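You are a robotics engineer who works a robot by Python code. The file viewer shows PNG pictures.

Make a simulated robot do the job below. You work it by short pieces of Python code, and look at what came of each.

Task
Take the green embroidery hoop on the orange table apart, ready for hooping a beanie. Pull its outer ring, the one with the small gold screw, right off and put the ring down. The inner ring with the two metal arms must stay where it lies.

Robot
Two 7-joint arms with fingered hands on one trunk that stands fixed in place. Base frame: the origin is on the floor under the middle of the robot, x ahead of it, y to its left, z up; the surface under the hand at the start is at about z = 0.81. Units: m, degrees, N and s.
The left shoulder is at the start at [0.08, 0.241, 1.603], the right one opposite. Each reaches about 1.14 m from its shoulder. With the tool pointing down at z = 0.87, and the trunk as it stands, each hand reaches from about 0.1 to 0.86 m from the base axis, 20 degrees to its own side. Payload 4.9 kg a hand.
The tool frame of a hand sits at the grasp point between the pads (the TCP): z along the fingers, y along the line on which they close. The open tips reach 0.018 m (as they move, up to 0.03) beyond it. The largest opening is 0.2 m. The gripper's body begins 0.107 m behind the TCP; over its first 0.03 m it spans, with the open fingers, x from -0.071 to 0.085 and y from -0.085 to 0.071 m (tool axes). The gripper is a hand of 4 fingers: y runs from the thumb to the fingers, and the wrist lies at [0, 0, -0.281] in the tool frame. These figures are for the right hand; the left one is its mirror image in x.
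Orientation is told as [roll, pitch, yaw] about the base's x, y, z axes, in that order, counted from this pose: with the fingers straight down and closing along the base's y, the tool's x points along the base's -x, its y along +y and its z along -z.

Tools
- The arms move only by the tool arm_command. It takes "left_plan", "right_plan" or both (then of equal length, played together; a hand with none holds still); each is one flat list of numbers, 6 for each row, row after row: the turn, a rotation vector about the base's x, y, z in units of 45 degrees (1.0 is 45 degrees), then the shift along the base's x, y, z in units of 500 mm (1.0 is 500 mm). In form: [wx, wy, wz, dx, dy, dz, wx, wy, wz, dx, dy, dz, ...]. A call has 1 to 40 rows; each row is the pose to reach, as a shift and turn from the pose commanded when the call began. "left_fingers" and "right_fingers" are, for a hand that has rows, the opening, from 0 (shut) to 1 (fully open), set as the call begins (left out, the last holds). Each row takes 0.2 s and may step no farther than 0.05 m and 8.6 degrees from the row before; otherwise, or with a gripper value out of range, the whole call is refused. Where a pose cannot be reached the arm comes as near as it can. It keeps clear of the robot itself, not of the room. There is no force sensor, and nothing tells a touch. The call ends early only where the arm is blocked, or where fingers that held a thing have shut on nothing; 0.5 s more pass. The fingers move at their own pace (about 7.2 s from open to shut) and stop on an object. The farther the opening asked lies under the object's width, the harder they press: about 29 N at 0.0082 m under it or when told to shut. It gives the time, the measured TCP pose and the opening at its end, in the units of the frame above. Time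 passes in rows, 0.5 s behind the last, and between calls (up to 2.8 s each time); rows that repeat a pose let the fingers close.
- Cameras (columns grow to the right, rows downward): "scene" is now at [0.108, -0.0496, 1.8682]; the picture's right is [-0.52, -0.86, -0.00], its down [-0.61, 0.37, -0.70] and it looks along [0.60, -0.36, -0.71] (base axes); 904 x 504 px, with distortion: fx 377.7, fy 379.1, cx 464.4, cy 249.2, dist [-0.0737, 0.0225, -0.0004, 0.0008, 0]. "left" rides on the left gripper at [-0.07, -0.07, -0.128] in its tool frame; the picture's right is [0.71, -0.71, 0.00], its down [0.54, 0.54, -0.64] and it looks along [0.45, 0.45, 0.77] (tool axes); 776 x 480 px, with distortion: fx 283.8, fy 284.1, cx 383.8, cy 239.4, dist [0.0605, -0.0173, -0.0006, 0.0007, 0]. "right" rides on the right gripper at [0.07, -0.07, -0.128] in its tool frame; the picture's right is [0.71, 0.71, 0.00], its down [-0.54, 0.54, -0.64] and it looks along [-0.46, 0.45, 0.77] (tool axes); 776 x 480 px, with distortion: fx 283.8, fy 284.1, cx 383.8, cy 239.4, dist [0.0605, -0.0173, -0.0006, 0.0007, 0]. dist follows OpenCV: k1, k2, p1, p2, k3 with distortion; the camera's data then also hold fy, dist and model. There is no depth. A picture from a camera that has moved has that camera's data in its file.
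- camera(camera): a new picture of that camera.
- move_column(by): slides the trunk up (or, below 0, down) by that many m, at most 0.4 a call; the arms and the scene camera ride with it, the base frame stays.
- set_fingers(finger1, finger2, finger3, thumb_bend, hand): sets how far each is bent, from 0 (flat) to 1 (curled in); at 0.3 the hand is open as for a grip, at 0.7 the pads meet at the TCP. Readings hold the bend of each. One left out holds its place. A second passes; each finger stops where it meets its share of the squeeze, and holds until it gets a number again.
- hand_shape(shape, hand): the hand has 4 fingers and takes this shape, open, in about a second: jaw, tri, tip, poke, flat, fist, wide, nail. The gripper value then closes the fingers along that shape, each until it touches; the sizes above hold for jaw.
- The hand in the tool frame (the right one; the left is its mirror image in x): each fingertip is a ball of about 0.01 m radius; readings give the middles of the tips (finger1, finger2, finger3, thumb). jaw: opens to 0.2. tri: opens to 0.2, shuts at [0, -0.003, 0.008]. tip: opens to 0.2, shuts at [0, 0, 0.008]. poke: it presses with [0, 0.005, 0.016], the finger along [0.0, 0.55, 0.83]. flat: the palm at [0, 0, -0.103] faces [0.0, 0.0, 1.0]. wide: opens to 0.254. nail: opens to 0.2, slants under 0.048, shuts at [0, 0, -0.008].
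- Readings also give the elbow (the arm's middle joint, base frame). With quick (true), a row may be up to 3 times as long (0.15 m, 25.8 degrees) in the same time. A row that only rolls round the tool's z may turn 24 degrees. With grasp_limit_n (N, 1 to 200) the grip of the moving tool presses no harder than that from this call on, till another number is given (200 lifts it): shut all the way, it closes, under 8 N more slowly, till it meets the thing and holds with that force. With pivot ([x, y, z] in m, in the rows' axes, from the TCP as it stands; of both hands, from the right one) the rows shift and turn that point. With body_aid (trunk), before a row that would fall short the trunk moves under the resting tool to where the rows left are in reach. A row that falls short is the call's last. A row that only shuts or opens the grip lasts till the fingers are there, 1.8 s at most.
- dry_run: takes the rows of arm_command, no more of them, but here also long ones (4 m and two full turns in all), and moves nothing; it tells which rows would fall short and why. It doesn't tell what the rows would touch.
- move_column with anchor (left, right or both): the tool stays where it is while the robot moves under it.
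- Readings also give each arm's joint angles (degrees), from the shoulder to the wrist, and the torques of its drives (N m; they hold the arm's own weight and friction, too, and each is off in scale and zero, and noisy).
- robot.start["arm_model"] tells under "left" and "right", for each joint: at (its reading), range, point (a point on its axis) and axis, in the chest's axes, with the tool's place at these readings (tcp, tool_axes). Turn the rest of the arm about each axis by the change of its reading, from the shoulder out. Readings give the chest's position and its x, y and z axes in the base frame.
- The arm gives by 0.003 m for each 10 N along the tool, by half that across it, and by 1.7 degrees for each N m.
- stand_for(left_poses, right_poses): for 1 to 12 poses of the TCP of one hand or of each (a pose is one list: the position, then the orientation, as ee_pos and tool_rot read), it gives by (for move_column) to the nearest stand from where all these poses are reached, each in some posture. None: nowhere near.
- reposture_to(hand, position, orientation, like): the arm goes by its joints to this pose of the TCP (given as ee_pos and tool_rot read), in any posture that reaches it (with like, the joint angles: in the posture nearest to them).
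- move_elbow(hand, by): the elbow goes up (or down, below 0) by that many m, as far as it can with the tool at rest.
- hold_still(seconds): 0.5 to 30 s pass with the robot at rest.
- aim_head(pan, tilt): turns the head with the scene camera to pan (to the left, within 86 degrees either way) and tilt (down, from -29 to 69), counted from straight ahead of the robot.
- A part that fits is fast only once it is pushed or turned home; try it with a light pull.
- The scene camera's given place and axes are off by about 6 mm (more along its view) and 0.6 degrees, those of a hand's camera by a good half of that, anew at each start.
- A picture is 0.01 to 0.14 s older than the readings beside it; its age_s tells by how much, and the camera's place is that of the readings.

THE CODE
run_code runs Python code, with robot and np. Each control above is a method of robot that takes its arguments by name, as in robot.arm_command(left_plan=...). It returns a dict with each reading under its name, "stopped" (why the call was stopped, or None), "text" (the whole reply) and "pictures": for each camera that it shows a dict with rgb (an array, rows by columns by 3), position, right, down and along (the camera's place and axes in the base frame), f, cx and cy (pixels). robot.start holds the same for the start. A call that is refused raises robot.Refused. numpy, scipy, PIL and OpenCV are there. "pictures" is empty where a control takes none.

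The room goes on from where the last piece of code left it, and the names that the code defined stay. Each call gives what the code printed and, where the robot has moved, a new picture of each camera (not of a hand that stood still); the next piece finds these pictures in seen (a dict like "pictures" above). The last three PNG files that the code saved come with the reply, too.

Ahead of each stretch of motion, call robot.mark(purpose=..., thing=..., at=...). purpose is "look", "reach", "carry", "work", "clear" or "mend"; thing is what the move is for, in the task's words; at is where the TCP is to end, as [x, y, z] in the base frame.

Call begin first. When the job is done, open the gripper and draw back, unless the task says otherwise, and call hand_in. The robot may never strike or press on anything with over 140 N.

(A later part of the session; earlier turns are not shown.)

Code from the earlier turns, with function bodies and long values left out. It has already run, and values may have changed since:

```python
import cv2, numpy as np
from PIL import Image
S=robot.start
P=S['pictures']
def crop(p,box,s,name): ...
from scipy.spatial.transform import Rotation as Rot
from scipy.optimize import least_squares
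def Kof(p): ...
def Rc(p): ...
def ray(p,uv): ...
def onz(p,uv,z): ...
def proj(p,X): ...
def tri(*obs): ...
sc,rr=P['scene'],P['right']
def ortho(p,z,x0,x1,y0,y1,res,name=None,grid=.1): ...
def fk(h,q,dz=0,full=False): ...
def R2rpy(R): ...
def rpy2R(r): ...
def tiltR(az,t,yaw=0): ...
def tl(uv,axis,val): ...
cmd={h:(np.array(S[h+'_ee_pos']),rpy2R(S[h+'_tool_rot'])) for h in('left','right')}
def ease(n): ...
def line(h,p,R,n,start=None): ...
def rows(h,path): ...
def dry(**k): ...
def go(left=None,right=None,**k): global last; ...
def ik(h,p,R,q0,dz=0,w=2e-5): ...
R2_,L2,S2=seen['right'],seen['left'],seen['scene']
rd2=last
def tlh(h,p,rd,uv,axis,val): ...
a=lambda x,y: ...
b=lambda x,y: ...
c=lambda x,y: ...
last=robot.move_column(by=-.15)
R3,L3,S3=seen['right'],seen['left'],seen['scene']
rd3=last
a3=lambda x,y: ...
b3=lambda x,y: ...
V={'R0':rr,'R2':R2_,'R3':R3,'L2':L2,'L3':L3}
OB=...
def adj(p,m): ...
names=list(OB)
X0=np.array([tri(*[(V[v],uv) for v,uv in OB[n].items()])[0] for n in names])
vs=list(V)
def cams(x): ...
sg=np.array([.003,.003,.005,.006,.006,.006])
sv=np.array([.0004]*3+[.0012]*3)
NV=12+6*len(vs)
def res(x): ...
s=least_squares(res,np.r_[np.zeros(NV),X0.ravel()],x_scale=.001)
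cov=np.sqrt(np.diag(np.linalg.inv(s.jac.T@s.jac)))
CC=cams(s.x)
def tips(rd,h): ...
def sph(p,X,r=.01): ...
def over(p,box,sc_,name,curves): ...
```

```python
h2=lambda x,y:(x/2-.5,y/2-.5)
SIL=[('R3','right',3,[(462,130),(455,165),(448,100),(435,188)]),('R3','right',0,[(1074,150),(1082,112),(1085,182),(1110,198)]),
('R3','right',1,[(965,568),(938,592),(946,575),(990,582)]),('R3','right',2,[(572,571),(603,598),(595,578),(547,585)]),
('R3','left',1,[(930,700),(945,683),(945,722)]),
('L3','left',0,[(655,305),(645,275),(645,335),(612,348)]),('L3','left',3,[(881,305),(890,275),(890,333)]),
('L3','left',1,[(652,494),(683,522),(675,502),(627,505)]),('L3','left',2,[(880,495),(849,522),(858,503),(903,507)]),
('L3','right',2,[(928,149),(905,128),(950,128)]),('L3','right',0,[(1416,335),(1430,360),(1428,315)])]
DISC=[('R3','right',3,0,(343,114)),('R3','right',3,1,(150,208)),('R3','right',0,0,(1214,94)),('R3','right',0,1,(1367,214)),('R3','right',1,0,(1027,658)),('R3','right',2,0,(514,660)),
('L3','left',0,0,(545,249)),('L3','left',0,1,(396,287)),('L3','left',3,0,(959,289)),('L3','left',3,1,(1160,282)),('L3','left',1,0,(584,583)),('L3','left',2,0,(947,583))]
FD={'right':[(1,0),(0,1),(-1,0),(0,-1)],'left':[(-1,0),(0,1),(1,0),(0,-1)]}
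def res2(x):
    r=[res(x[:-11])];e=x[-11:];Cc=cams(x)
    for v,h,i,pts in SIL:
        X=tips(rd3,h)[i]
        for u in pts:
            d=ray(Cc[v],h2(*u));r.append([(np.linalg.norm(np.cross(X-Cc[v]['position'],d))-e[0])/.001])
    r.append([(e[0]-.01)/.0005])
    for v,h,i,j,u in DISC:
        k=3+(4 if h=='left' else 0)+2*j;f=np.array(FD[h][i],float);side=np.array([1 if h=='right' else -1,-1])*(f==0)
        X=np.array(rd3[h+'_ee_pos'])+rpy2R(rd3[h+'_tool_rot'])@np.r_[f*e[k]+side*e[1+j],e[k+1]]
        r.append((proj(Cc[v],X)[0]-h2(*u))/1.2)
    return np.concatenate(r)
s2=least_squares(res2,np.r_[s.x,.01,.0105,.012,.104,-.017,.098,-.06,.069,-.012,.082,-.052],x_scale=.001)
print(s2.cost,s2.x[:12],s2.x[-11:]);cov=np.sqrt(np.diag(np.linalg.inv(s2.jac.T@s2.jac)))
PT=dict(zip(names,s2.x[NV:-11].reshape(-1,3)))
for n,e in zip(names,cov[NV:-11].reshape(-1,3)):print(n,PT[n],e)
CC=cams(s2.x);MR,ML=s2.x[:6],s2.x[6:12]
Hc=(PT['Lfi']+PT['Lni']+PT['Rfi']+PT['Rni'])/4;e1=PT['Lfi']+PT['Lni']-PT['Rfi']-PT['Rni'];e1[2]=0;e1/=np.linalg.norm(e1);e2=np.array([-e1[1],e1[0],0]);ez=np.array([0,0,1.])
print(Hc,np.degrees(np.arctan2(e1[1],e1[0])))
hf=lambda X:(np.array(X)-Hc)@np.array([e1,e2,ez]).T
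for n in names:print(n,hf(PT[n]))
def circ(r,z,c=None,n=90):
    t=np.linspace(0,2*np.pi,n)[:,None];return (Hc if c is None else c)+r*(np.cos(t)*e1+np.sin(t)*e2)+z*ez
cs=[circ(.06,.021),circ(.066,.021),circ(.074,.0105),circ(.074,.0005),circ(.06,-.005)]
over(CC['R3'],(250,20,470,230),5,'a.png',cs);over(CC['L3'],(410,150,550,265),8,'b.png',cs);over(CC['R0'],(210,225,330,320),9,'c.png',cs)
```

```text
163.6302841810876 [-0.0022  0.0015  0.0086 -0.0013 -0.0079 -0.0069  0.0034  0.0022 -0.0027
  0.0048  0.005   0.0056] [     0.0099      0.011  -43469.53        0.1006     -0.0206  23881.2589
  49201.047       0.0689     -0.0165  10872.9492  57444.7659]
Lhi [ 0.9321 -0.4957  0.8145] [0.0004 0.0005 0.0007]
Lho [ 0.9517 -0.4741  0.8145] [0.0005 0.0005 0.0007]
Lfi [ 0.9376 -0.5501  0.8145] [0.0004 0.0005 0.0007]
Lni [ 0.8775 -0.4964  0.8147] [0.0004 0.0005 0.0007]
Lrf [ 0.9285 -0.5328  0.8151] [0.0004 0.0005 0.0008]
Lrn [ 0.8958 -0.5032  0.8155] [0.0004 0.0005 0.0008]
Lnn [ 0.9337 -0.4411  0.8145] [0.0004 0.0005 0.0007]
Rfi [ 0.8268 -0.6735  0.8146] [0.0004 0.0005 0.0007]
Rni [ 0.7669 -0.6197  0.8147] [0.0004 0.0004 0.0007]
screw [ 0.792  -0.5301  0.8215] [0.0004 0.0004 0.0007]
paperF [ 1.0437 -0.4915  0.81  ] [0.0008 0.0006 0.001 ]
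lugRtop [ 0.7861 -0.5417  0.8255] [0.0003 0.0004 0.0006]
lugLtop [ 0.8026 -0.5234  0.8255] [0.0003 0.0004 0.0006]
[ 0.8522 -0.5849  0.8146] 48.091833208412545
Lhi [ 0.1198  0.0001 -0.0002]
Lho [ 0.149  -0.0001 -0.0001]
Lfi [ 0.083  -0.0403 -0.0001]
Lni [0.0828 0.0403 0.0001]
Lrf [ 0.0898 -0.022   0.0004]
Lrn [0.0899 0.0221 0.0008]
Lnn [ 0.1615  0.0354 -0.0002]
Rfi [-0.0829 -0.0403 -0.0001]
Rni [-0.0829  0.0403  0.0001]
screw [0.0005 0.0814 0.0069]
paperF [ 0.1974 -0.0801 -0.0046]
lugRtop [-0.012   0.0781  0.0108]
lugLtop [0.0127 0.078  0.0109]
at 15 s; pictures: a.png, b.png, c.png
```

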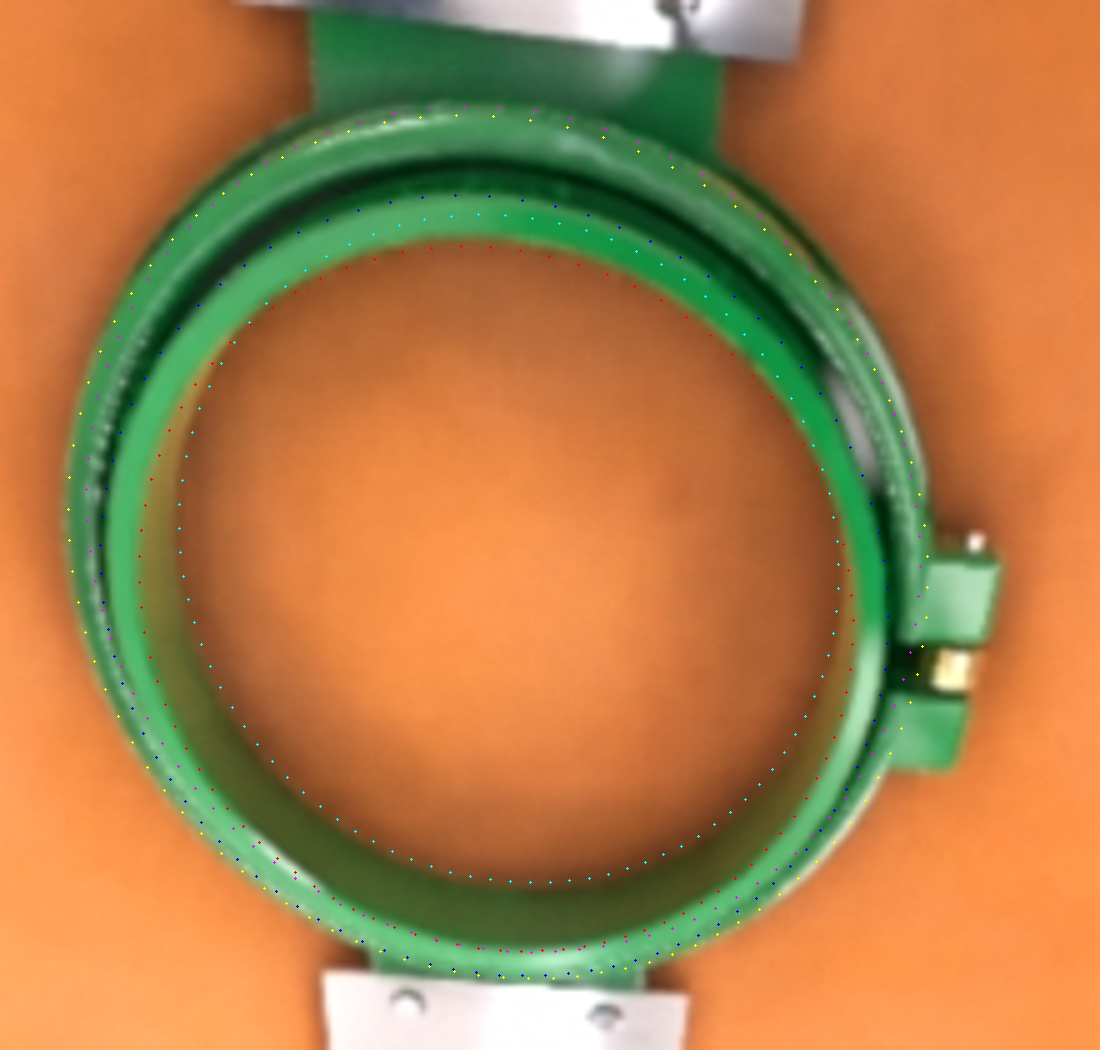

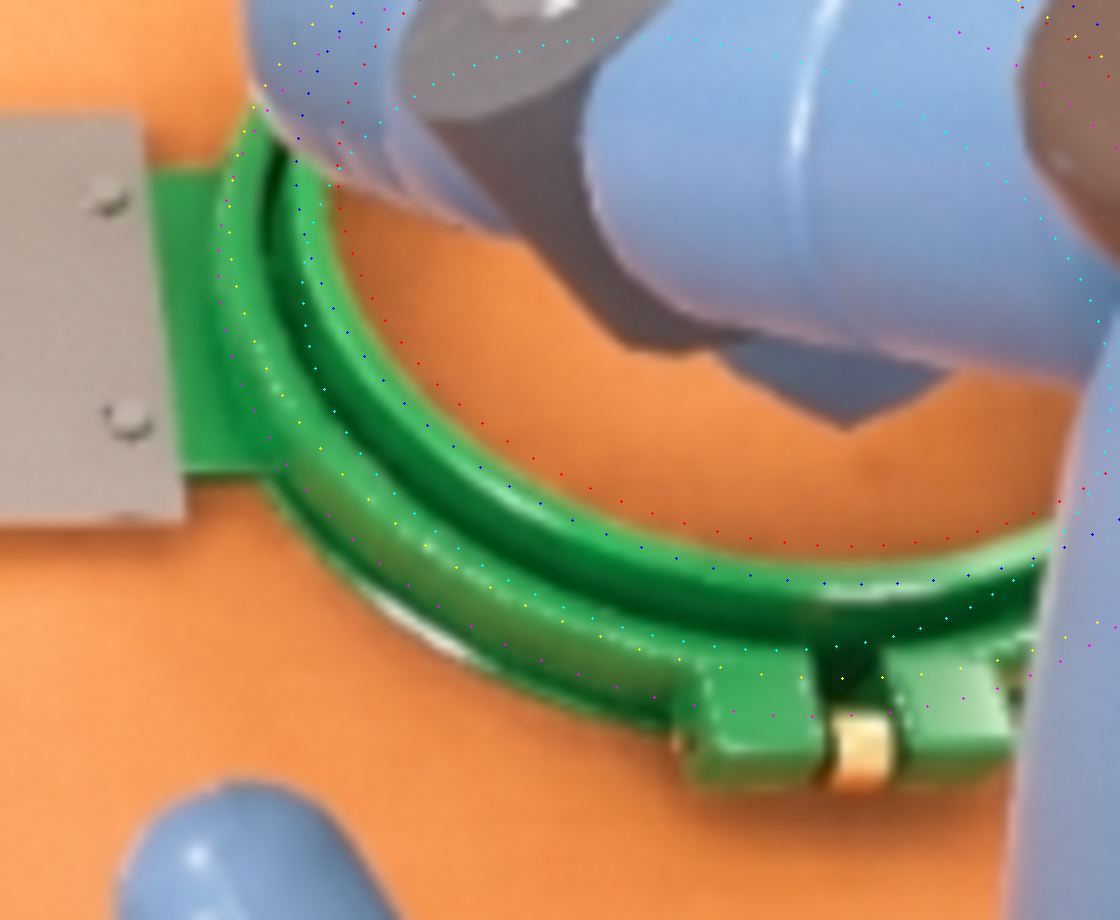

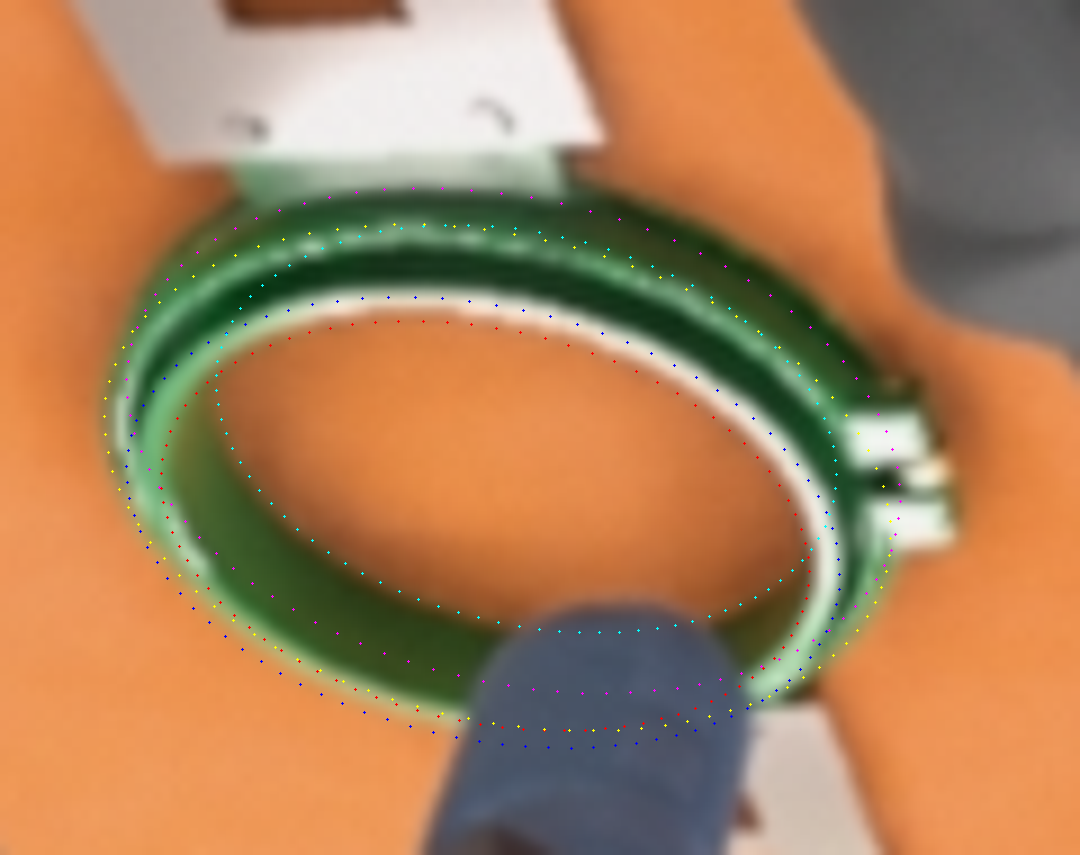

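```python
DISC=[d for d in DISC if d[3]==0]
xi=np.r_[s.x,.01,.0105,.012,.104,-.017,.098,-.06,.069,-.012,.082,-.052]
s2=least_squares(lambda x:np.r_[res2(x),(x[-10:]-xi[-10:])/.01],xi,x_scale=.001)
PT=dict(zip(names,s2.x[NV:-11].reshape(-1,3)));CC=cams(s2.x);MR,ML=s2.x[:6],s2.x[6:12]
Hc=(PT['Lfi']+PT['Lni']+PT['Rfi']+PT['Rni'])/4
print(s2.cost,MR,ML,Hc,PT['paperF'],PT['lugLtop'])
robot.mark(purpose='reach',thing='green embroidery hoop',at=[.826,-.572,.95])
last=robot.move_column(by=-.37,anchor='both');print(last['text'])
```

```text
155.07966468586656 [-0.002   0.0016  0.0085 -0.0019 -0.0069 -0.008 ] [ 0.0028  0.0023 -0.0022  0.0038  0.0021  0.006 ] [ 0.852  -0.5853  0.8148] [ 1.0435 -0.4922  0.81  ] [ 0.8025 -0.5237  0.8258]
t: 21.4
left_ee_pos: [0.8442, -0.3857, 0.9497]
left_tool_rot: [-62.9, -41.7, 28.0]
left_opening: 0.0913
left_shape: jaw
left_bend: [0.52, 0.52, 0.52, 0.52]
left_fingertips: [[-0.0536, 0.0003, 0.0078], [0.0001, 0.0537, 0.0079], [0.054, -0.0001, 0.0084], [0.0008, -0.0549, 0.0083]]
left_joint angles: [-40.2, 49.9, 3.5, 78.3, 4.5, -58.1, 128.3]
left_joint torques: [-0.95, 31.7, -1.21, 17.42, 0.44, 1.62, 0.04]
left_elbow: [0.3636, 0.0042, 0.8251]
right_ee_pos: [0.8244, -0.5714, 0.9501]
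right_tool_rot: [-0.2, 0.0, 8.0]
right_opening: 0.1771
right_shape: jaw
right_bend: [0.34, 0.34, 0.34, 0.35]
right_fingertips: [[0.099, 0.0004, 0.0083], [0.0, 0.0985, 0.0083], [-0.0992, 0.0003, 0.0083], [0.0, -0.0997, 0.0077]]
right_joint angles: [40.3, 85.2, -46.5, 47.1, 53.4, -116.1, -102.2]
right_joint torques: [0.92, 34.98, 5.93, 10.33, -0.6, 0.57, -0.6]
right_elbow: [0.441, -0.5076, 1.0769]
trunk travel left (down, up): [-0.101, 0.739]
chest position: [0.0055, -0.0035, 1.0847]
chest axes: [[1.0, 0.0, -0.0053], [0.0, 1.0, 0.0032], [0.0053, -0.0032, 1.0]]
head pan, tilt: [-31.2, 45.2]
at 21 s; pictures: scene
```

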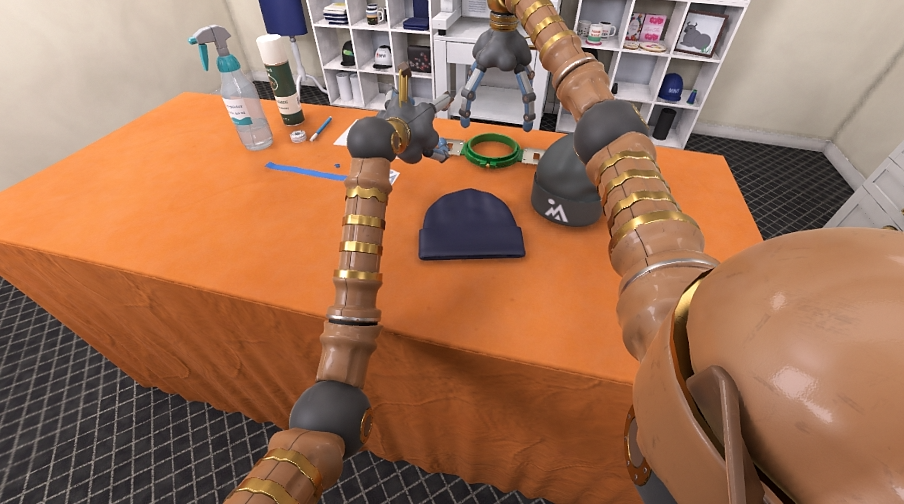

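```python
S4=seen['scene']
robot.mark(purpose='reach',thing='metal arm of the inner ring',at=[.935,-.47,.87])
last=robot.hand_shape(shape='flat',hand='left');print(last['text'])
crop(S4,(430,105,560,185),9,'a.png')
p=robot.camera(camera='right')['pictures']['right'];crop(p,(430,250,610,420),5,'b.png')
```

```text
t: 22.3
left_ee_pos: [0.8448, -0.3856, 0.9504]
left_tool_rot: [-62.8, -41.7, 28.0]
left_opening: 0.0
left_shape: flat
left_bend: [0.56, 0.56, 0.57, 0.79]
left_fingertips: [[-0.035, 0.0058, 0.0198], [0.0013, 0.0356, 0.0194], [0.0336, 0.0036, 0.0192], [-0.0008, 0.0278, -0.0104]]
left_joint angles: [-40.2, 49.8, 3.5, 78.3, 4.5, -58.1, 128.3]
left_joint torques: [-0.73, 31.67, -1.54, 17.65, 0.34, 1.58, -0.05]
left_elbow: [0.3636, 0.0042, 0.8251]
right_ee_pos: [0.8245, -0.5715, 0.9498]
right_tool_rot: [-0.2, 0.0, 8.0]
right_opening: 0.1771
right_shape: jaw
right_bend: [0.34, 0.34, 0.34, 0.35]
right_fingertips: [[0.099, 0.0004, 0.0083], [0.0, 0.0985, 0.0083], [-0.0992, 0.0003, 0.0083], [0.0, -0.0997, 0.0077]]
right_joint angles: [40.3, 85.1, -46.5, 47.2, 53.4, -116.0, -102.2]
right_joint torques: [0.18, 34.98, 5.63, 10.67, -0.46, 0.64, -0.65]
right_elbow: [0.441, -0.5076, 1.0769]
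trunk travel left (down, up): [-0.101, 0.739]
chest position: [0.0055, -0.0035, 1.0847]
chest axes: [[1.0, 0.0, -0.0053], [0.0, 1.0, 0.0032], [0.0053, -0.0032, 1.0]]
head pan, tilt: [-31.2, 45.2]
at 22 s; pictures: scene, left, a.png, b.png
```

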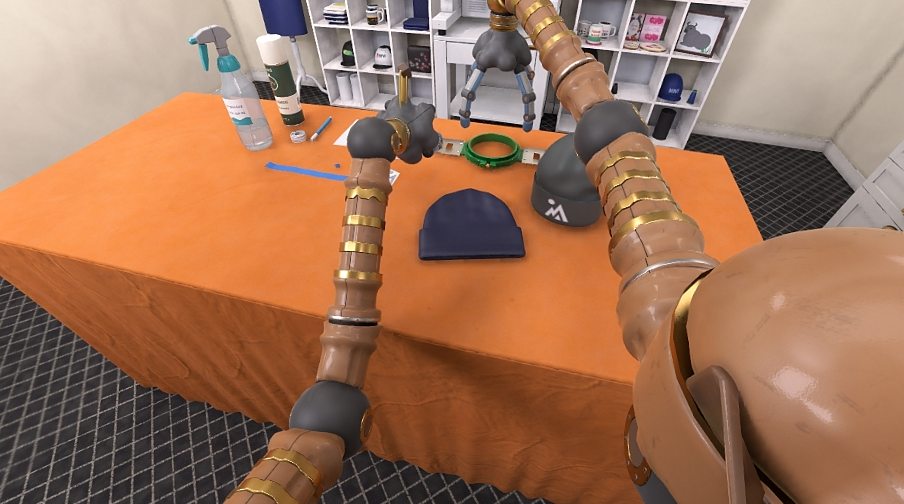

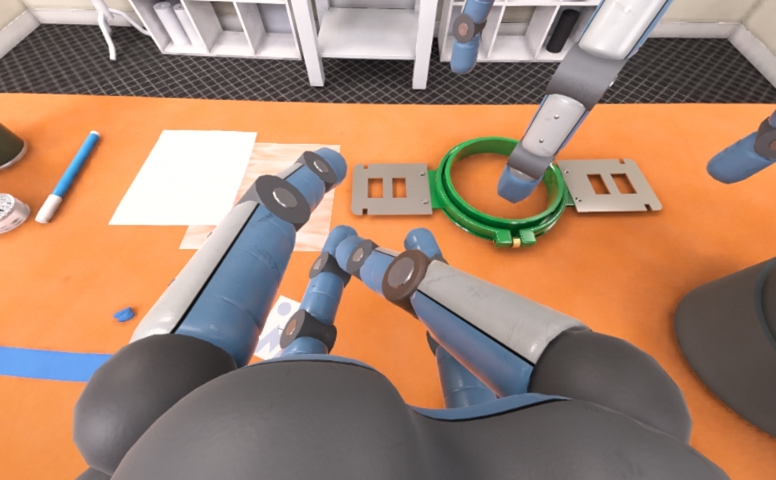

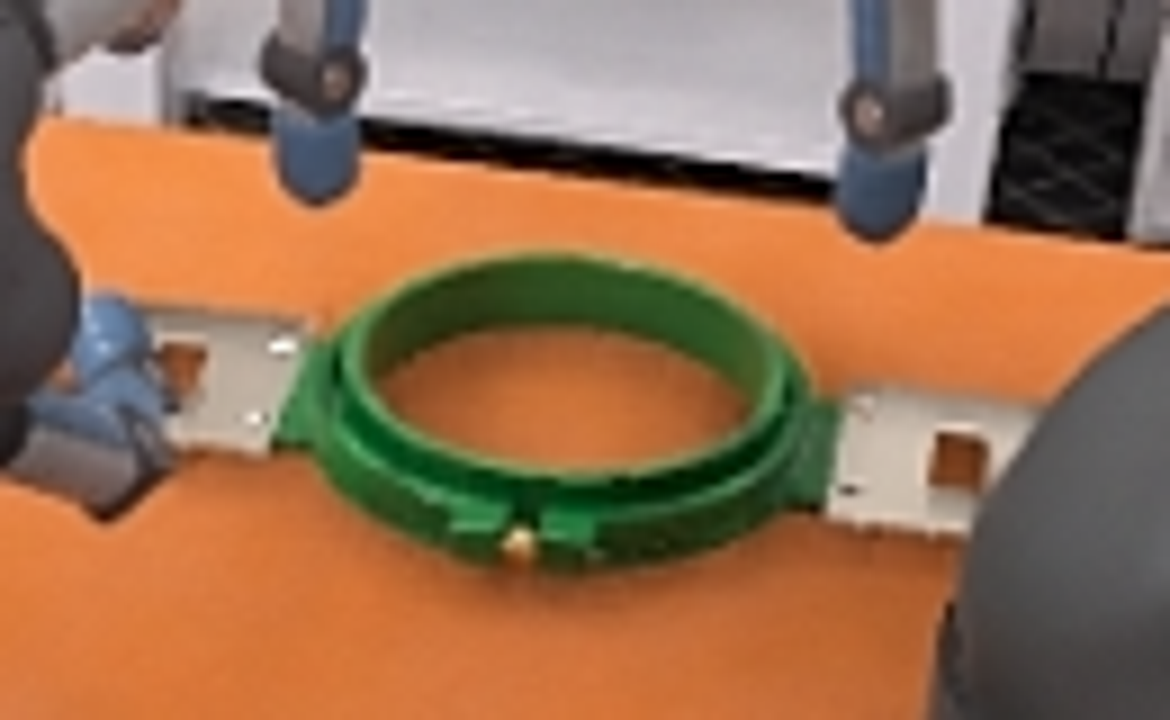

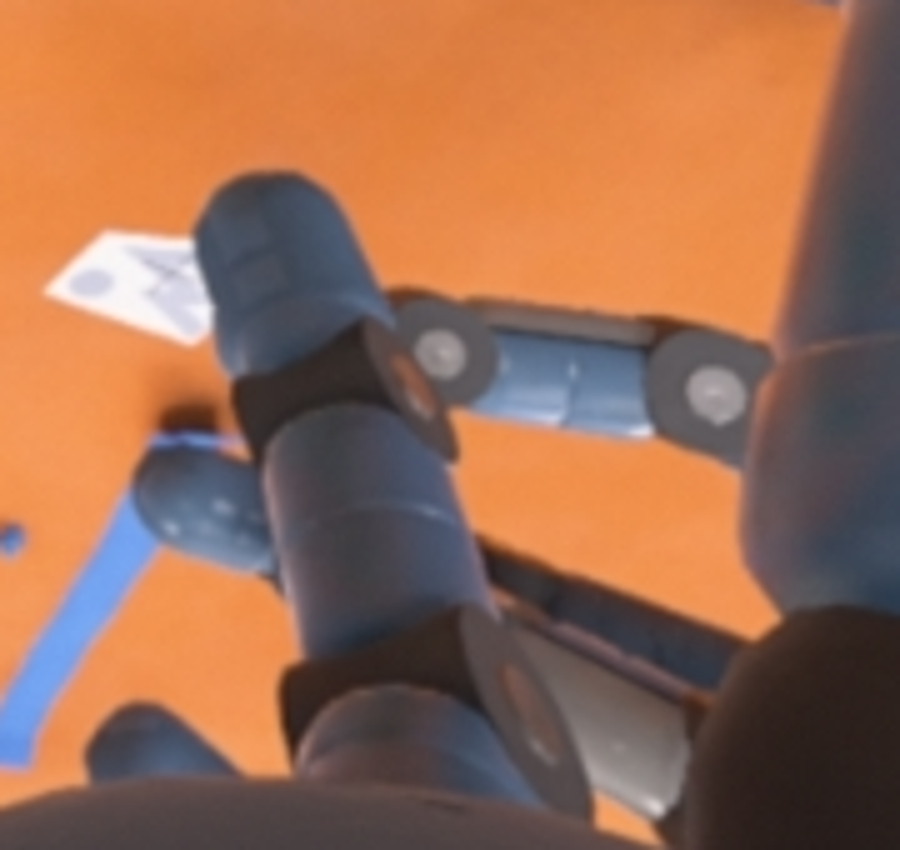

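```python
rd4=last
tip3=np.array(last['left_fingertips'][2]);tip2=np.array(last['left_fingertips'][1])
for y in(-3,0,3,6):
    R=tiltR(-44.5,68,y);print(y,R@(tip2-tip3))
yy=min(np.arange(-10,10,.25),key=lambda y:abs((tiltR(-44.5,68,y)@(tip2-tip3))[2]-.003))
RLp=tiltR(-44.5,68,yy)
Pp=Hc+.102*e1+.012*e2+.01*ez
TLp=Pp-RLp@tip3
RRg=rpy2R([0,0,14]);G=np.array([Hc[0],Hc[1],.831])
# the readings show where the hands rest after the column moves
for h in cmd: print(h,cmd[h][0],R2rpy(cmd[h][1]))
pl=line('left',TLp+[0,0,.008],RLp,10);pr=line('right',G+[0,0,.010],RRg,10)
# right: be centred before the tips come down to the ring
s_=ease(7)
for i in range(10):
    k=s_[min(i,6)];pr[i][0][:2]=cmd['right'][0][:2]+(G[:2]-cmd['right'][0][:2])*k
print(yy,TLp,Pp)
d=robot.dry_run(left_plan=rows('left',pl),right_plan=rows('right',pr))['text'];print(d)
```

```text
-3 [0.0327 0.0314 0.0027]
0 [0.0322 0.0321 0.0005]
3 [ 0.0315  0.0327 -0.0017]
6 [ 0.0308  0.0333 -0.0039]
left [ 0.845 -0.385  0.95 ] [-62.7637 -41.6411  28.1183]
right [ 0.826 -0.572  0.95 ] [0. 0. 8.]
-3.5 [ 0.9194 -0.4823  0.8577] [ 0.9112 -0.5013  0.8248]
every row is in reach
left fingertips at the last pose, as now bent (base frame): [[0.957, -0.482, 0.88], [0.945, -0.47, 0.835], [0.911, -0.501, 0.832], [0.923, -0.456, 0.852]]
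right fingertips at the last pose, as now bent (base frame): [[0.754, -0.608, 0.835], [0.826, -0.488, 0.835], [0.946, -0.56, 0.835], [0.874, -0.681, 0.835]]
at 22 s; pictures: scene
```

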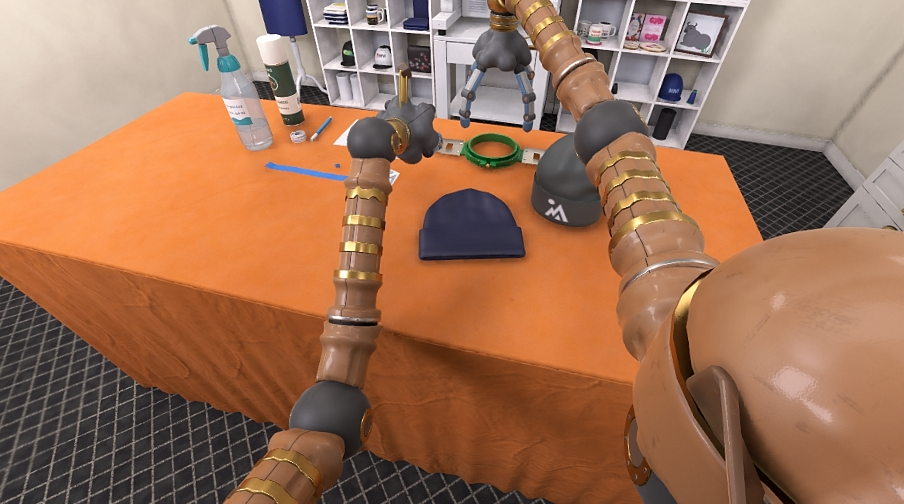

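```python
robot.mark(purpose='reach',thing='outer ring and metal arm of the hoop',at=G.tolist())
rd5=go(pl,pr)
print(hf(tips(last,'left')));print(hf(tips(last,'right')))
```

```text
t: 25.6
left_ee_pos: [0.9212, -0.4825, 0.867]
left_tool_rot: [-58.5, -44.4, 22.2]
left_opening: 0.0
left_shape: flat
left_bend: [0.57, 0.54, 0.57, 0.8]
left_fingertips: [[-0.0323, 0.0063, 0.0193], [0.0002, 0.0378, 0.0203], [0.0321, 0.004, 0.0185], [0.0005, 0.0239, -0.0072]]
left_joint angles: [-40.3, 67.5, 2.4, 31.4, 7.9, -30.9, 120.2]
left_joint torques: [-0.52, 37.21, -0.27, 19.89, 0.28, 1.48, 0.0]
left_elbow: [0.4077, -0.0368, 0.9488]
right_ee_pos: [0.8517, -0.5844, 0.8441]
right_tool_rot: [0.0, 0.1, 14.0]
right_opening: 0.1771
right_shape: jaw
right_bend: [0.34, 0.34, 0.34, 0.35]
right_fingertips: [[0.099, 0.0004, 0.0083], [0.0, 0.0985, 0.0083], [-0.0992, 0.0003, 0.0083], [0.0, -0.0997, 0.0077]]
right_joint angles: [37.9, 80.5, -48.5, 39.2, 50.3, -106.4, -112.4]
right_joint torques: [0.03, 35.93, 5.12, 11.07, -0.38, 0.71, -0.64]
right_elbow: [0.4489, -0.4899, 1.0386]
left joints allow a turn about the tool's z of: [360.0, -120.0]
right joints allow a turn about the tool's z of: [300.0, -60.0]
trunk travel left (down, up): [-0.101, 0.739]
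chest position: [0.0059, -0.0038, 1.0847]
chest axes: [[1.0, 0.0, -0.0057], [0.0, 1.0, 0.0035], [0.0057, -0.0035, 1.0]]
head pan, tilt: [-31.2, 45.2]
[[ 0.1475 -0.0095  0.0637]
 [ 0.1506  0.0063  0.0214]
 [ 0.1043  0.0108  0.0204]
 [ 0.141   0.0289  0.0399]]
[[-0.0813  0.0566  0.0211]
 [ 0.0557  0.0823  0.021 ]
 [ 0.0828 -0.0546  0.0208]
 [-0.0554 -0.0818  0.0216]]
at 26 s; pictures: scene, right, left
```

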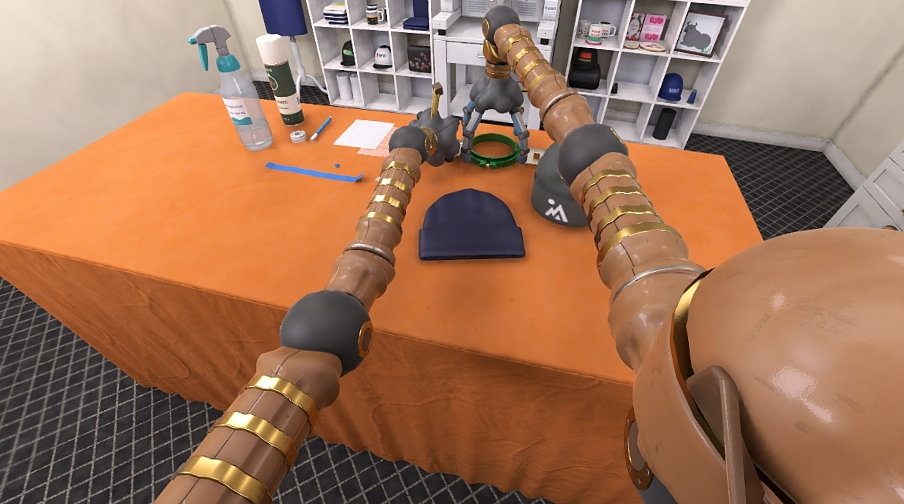

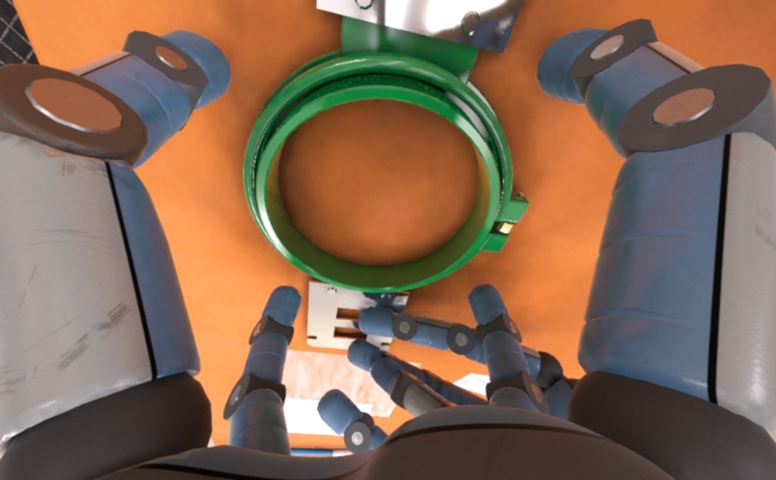

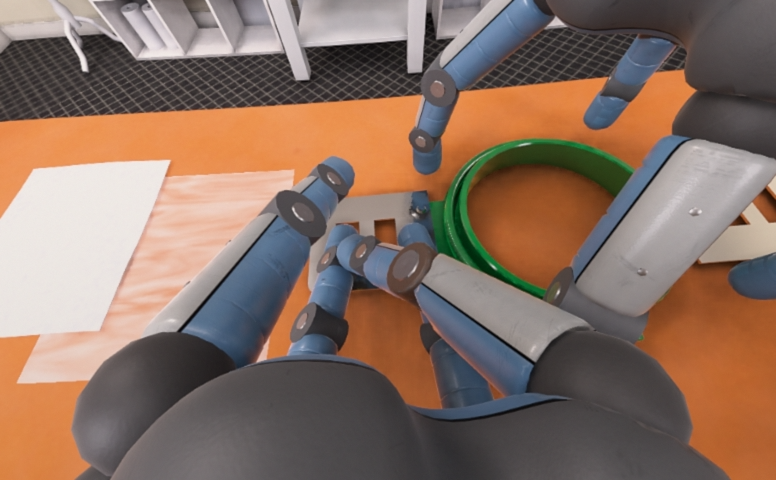

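```python
R5,L5=seen['right'],seen['left']
r=robot.camera(camera='right');print(r['text']);print(R5['position'],r['pictures']['right']['position'],L5['position'])
print(np.array(rd5['right_ee_pos'])+rpy2R(rd5['right_tool_rot'])@[.07,-.07,-.128], np.array(rd5['left_ee_pos'])+rpy2R(rd5['left_tool_rot'])@[-.07,-.07,-.128])
def seg(*ps): return np.vstack([np.linspace(ps[i],ps[i+1],15) for i in range(len(ps)-1)])
W=lambda u,v,z=0:Hc+u*e1+v*e2+z*ez
plates=np.vstack([seg(W(k*.083,-.0403),W(k*.083,.0403),W(k*.178,.0403),W(k*.178,-.0403),W(k*.083,-.0403)) for k in(1,-1)])
cs=[circ(.06,.018),circ(.0745,.0105),circ(.0765,-.002),circ(.06,-.005),plates]
over(adj(R5,MR),(230,0,550,370),3.5,'a.png',cs);over(adj(L5,ML),(290,110,776,330),3,'b.png',cs)
```

```text
taken
[ 0.8012 -0.6686  0.9708] [ 0.8012 -0.6686  0.9708] [ 0.857  -0.4303  1.0041]
[ 0.8009 -0.6692  0.9722] [ 0.8581 -0.4299  1.0064]
at 26 s; pictures: a.png, b.png
```

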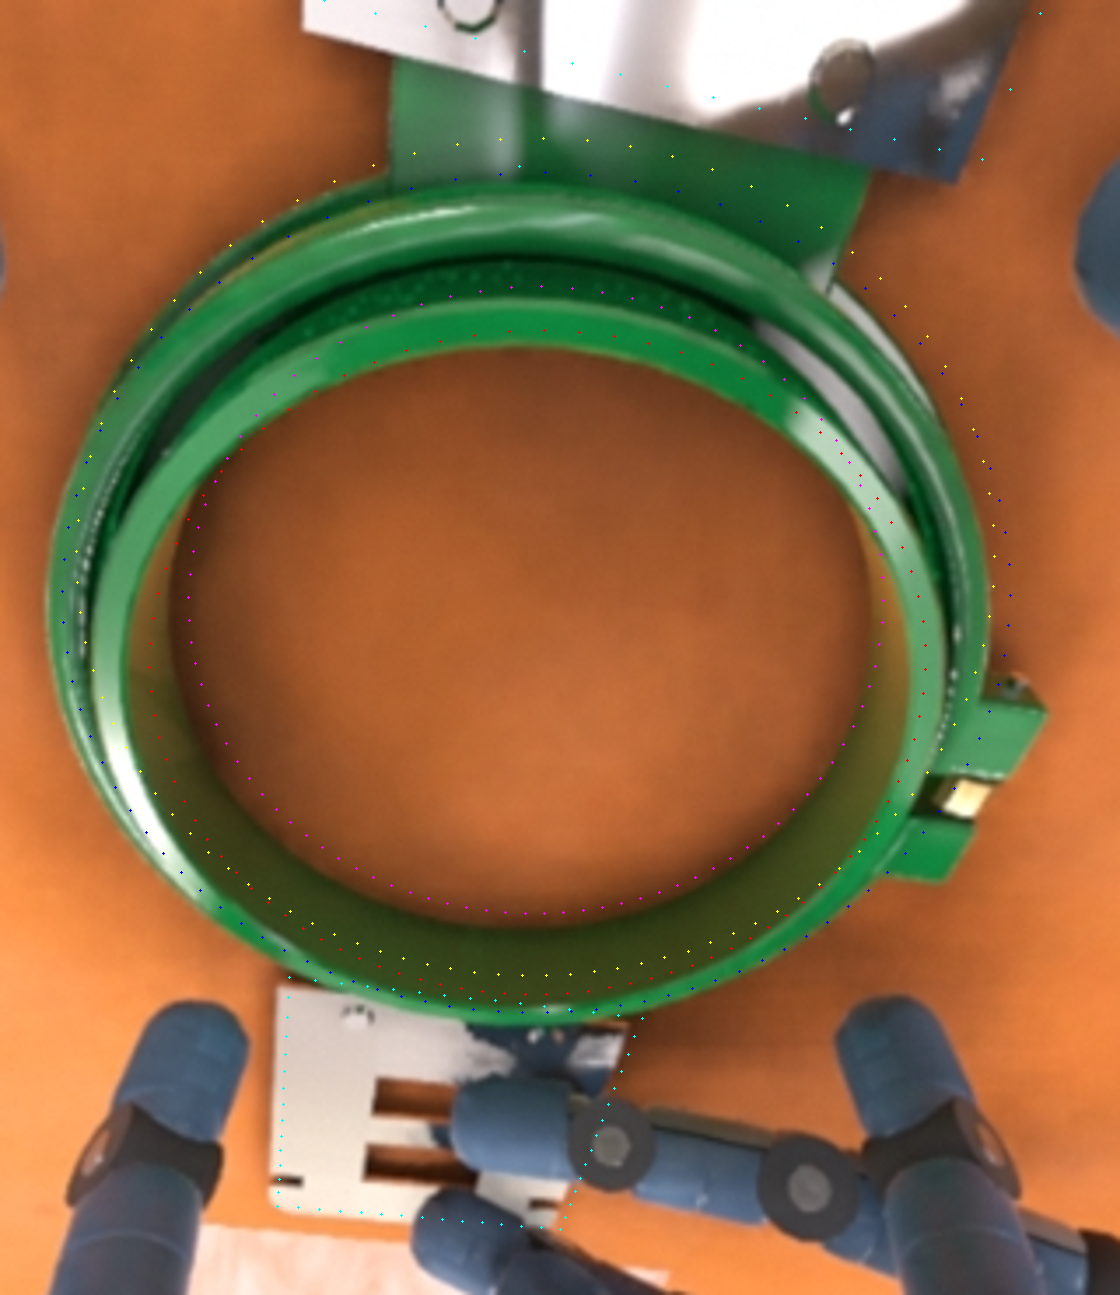

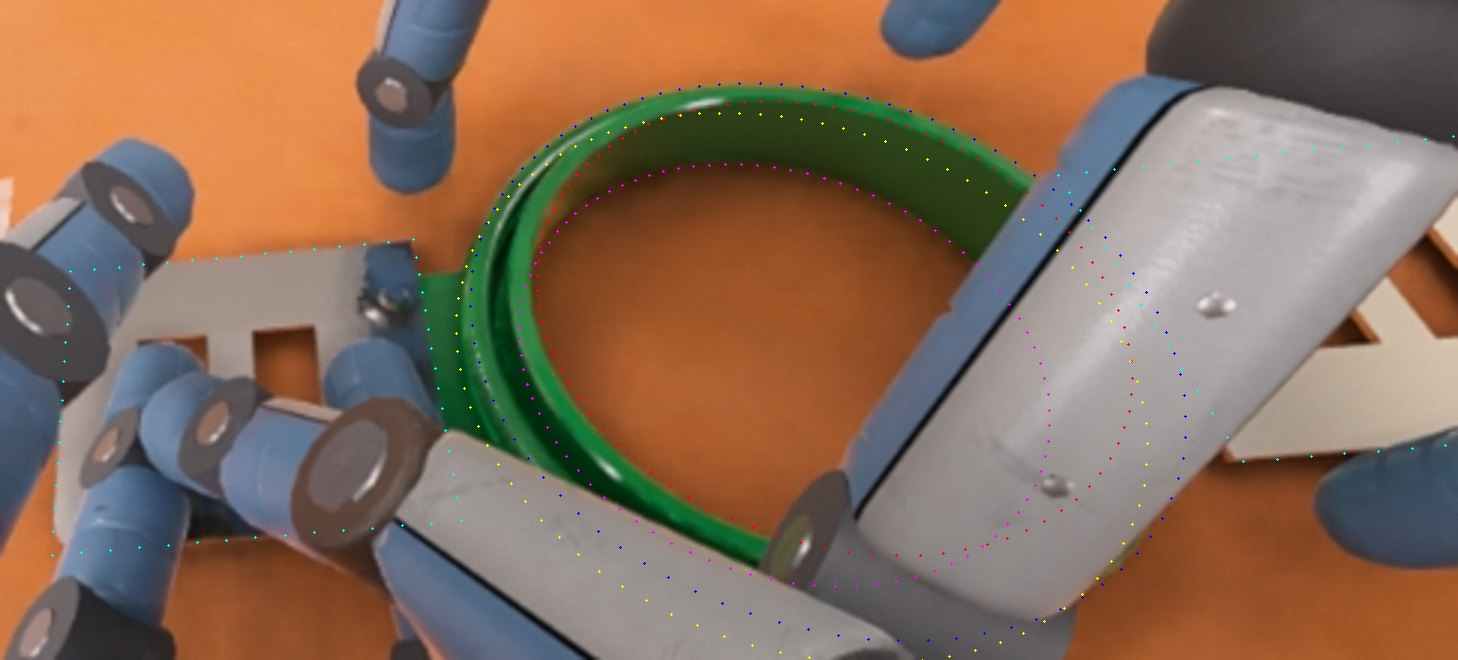

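```python
a5=lambda x,y:(230+x/3.5-.5,y/3.5-.5)
ob={'Rfi':a5(301,29),'Rni':a5(958,183),'Lfi':a5(278,986),'Lni':a5(629,1024),'Lrf':a5(356,1016),'screw':a5(964,798),'lugRtop':a5(990,742),'lugLtop':a5(930,850),'Lnn':a5(545,1204)}
def pnp(p,M,ob):
    s=least_squares(lambda m:np.concatenate([proj(adj(p,m),PT[n])[0]-u for n,u in ob.items()]+[(m[3:]-M[3:])/.006]),M,x_scale=.001);return adj(p,s.x),s
c5,s5=pnp(R5,MR,ob);print(s5.fun,s5.x-MR)
# camera in tool frame from calibration view
Rt3=rpy2R(rd3['right_tool_rot']);ct=Rt3.T@(CC['R3']['position']-rd3['right_ee_pos']);cR=Rc(CC['R3'])@Rt3
Rt5=Rc(c5).T@cR;T5=c5['position']-Rt5@ct
print('ct',ct,'TCP by picture',T5,hf(T5),R2rpy(Rt5),'read',hf(rd5['right_ee_pos']))
tp=T5+np.array(rd5['right_fingertips'])@Rt5.T
cl=adj(L5,ML)
over(cl,(380,70,776,320),3.5,'b.png',[np.vstack([sph(cl,t) for t in tips(rd5,'right')]),np.vstack([sph(cl,t) for t in tp]),np.vstack([sph(cl,t) for t in tips(rd5,'left')])])
over(c5,(250,260,550,450),4,'a.png',[np.vstack([sph(c5,t) for t in tips(rd5,'left')]),np.vstack([sph(c5,t) for t in tp])])
for nm,p,rd in(('0',rr,S),('2',R2_,rd2),('3',R3,rd3),('5',R5,rd5)):
    print(nm,rpy2R(rd['right_tool_rot']).T@(p['position']-rd['right_ee_pos']))
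for nm,p,rd in(('0',P['left'],S),('2',L2,rd2),('3',L3,rd3),('5',L5,rd5)):
    print(nm,rpy2R(rd['left_tool_rot']).T@(p['position']-rd['left_ee_pos']))
```

```text
[ 0.1897 -0.4485 -0.6308  0.4915 -0.2729 -0.0299  0.0414  0.5737  0.4382
  0.1456  0.9512 -1.9432  0.4481  0.5988 -0.895   1.0271 -0.1324 -0.3769
  0.1529  0.0832 -0.0435] [ 0.003  -0.0023 -0.0008  0.0009  0.0005 -0.0003]
ct [ 0.064  -0.0668 -0.1215] TCP by picture [ 0.8483 -0.5838  0.843 ] [-0.0013  0.0038  0.0281] [ 0.2183  0.165  13.8472] read [0.0005 0.0008 0.0293]
0 [ 0.0705 -0.0712 -0.1286]
2 [ 0.0694 -0.0705 -0.1266]
3 [ 0.0705 -0.07   -0.127 ]
5 [ 0.0696 -0.0695 -0.1266]
0 [-0.0701 -0.0689 -0.1267]
2 [-0.0684 -0.0695 -0.1275]
3 [-0.0695 -0.0696 -0.1272]
5 [-0.0675 -0.0693 -0.1276]
at 26 s; pictures: b.png, a.png
```

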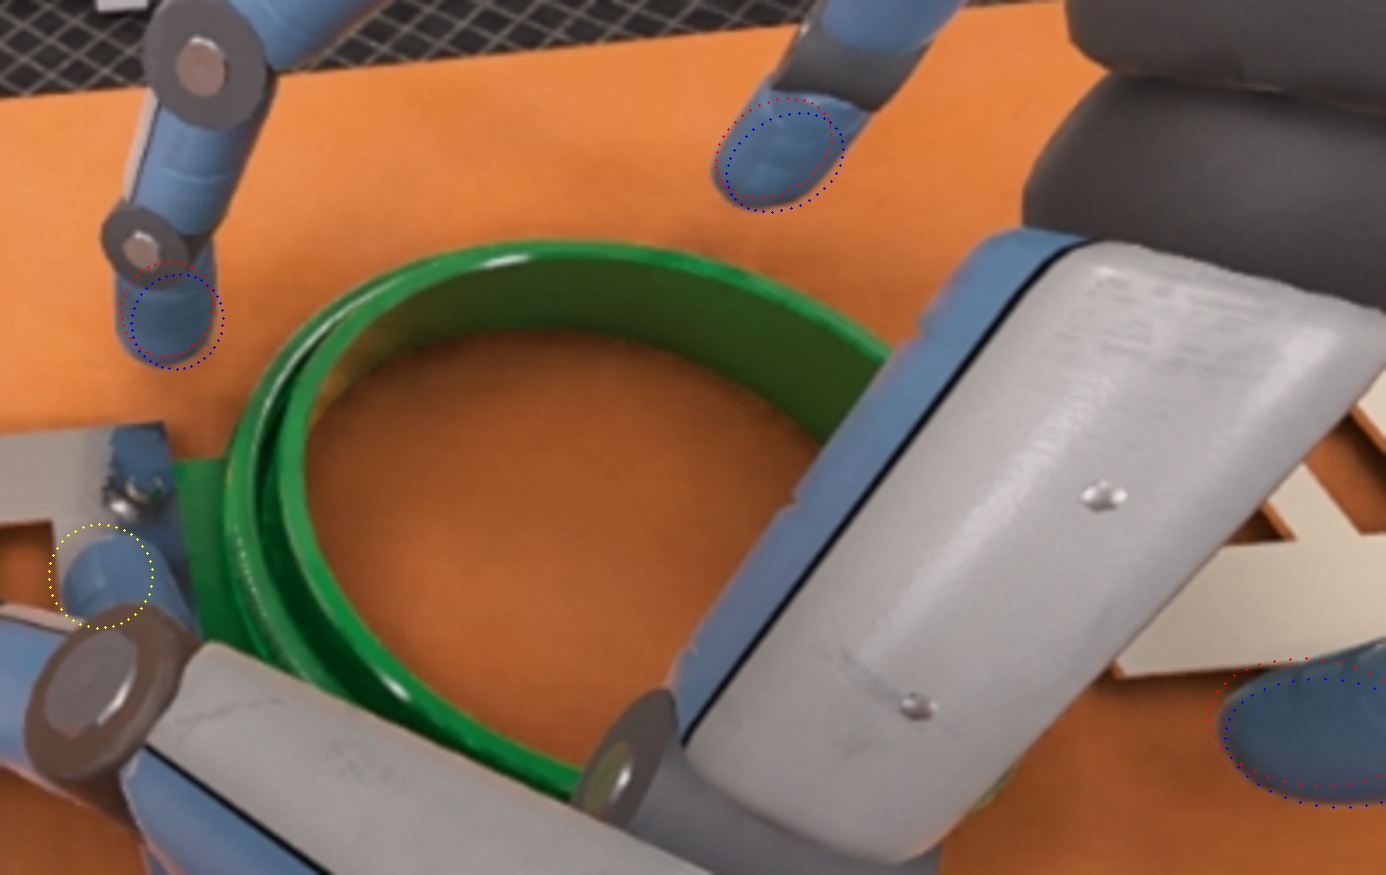

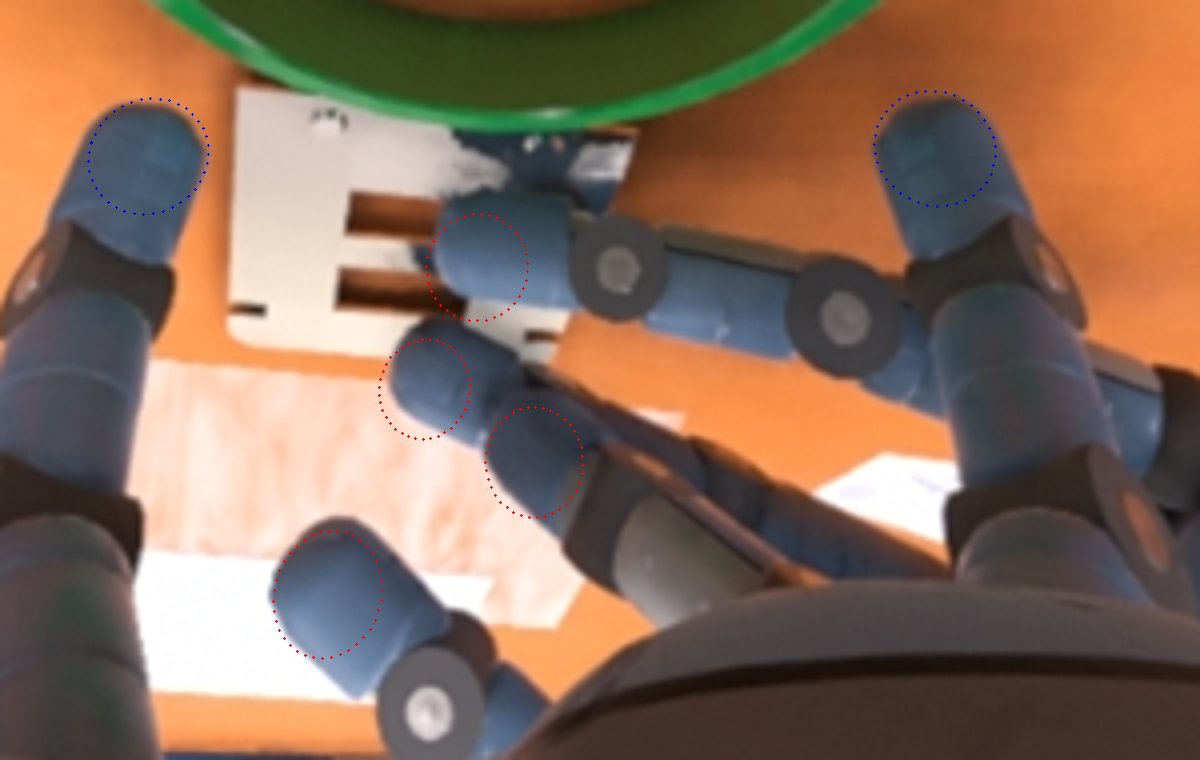

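```python
G=np.array([Hc[0],Hc[1],.830])+.001*e1-.0025*e2
RLp2=tiltR(-44.5,68,-6);TLp2=Pp-RLp2@tip3+[0,0,-.004]
robot.mark(purpose='work',thing='metal arm of the inner ring (hold it down)',at=TLp2.tolist())
rd6=go(line('left',TLp2,RLp2,5),line('right',G,RRg,5))
def force(h,rd,ref):
    q=np.array(rd[h+'_joint angles']);T,A=fk(h,q,-.52);J=[]
    for i in range(7):
        d=np.zeros(7);d[i]=.01;J.append((fk(h,q+d,-.52)[0]-T)/np.radians(.01))
    J=np.array(J);dt=np.array(rd[h+'_joint torques'])-ref[h+'_joint torques'];w=1/np.array([.6,.6,.4,.4,.1,.1,.1])
    return -np.linalg.lstsq(J*w[:,None],dt*w,rcond=None)[0]
print(hf(tips(last,'left')));print(hf(tips(last,'right')));print(force('left',last,rd5),force('right',last,rd5))
```

```text
t: 27.1
left_ee_pos: [0.9207, -0.4824, 0.8567]
left_tool_rot: [-56.9, -46.4, 20.2]
left_opening: 0.0
left_shape: flat
left_bend: [0.57, 0.56, 0.58, 0.78]
left_fingertips: [[-0.0323, 0.0063, 0.0193], [0.0003, 0.0345, 0.0193], [0.0295, 0.0022, 0.0183], [0.0, 0.0281, -0.011]]
left_joint angles: [-40.1, 67.7, 1.7, 29.7, 8.3, -29.7, 117.9]
left_joint torques: [-0.4, 34.99, -0.14, 17.0, 0.07, 0.94, -0.02]
left_elbow: [0.4096, -0.0357, 0.9536]
right_ee_pos: [0.8518, -0.5851, 0.8321]
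right_tool_rot: [0.1, 0.1, 14.0]
right_opening: 0.1771
right_shape: jaw
right_bend: [0.34, 0.34, 0.34, 0.35]
right_fingertips: [[0.099, 0.0004, 0.0083], [0.0, 0.0985, 0.0083], [-0.0992, 0.0003, 0.0083], [0.0, -0.0997, 0.0077]]
right_joint angles: [37.6, 80.0, -48.6, 38.1, 50.0, -105.3, -112.9]
right_joint torques: [0.05, 36.06, 5.07, 11.41, -0.51, 0.69, -0.6]
right_elbow: [0.4526, -0.4878, 1.0388]
left joints allow a turn about the tool's z of: [360.0, -130.0]
right joints allow a turn about the tool's z of: [300.0, -60.0]
trunk travel left (down, up): [-0.101, 0.739]
chest position: [0.0056, -0.0037, 1.0847]
chest axes: [[1.0, 0.0, -0.0054], [0.0, 1.0, 0.0034], [0.0054, -0.0034, 1.0]]
head pan, tilt: [-31.2, 45.2]
[[ 0.1463 -0.0095  0.0543]
 [ 0.1488  0.0066  0.0144]
 [ 0.1054  0.0106  0.0123]
 [ 0.1452  0.0333  0.0298]]
[[-0.0818  0.0561  0.0091]
 [ 0.0552  0.0818  0.0091]
 [ 0.0823 -0.0551  0.0088]
 [-0.0559 -0.0823  0.0094]]
[-4.0001  2.9882  4.0882] [ 0.0836  0.3169 -0.3598]
at 27 s; pictures: scene, right, left
```

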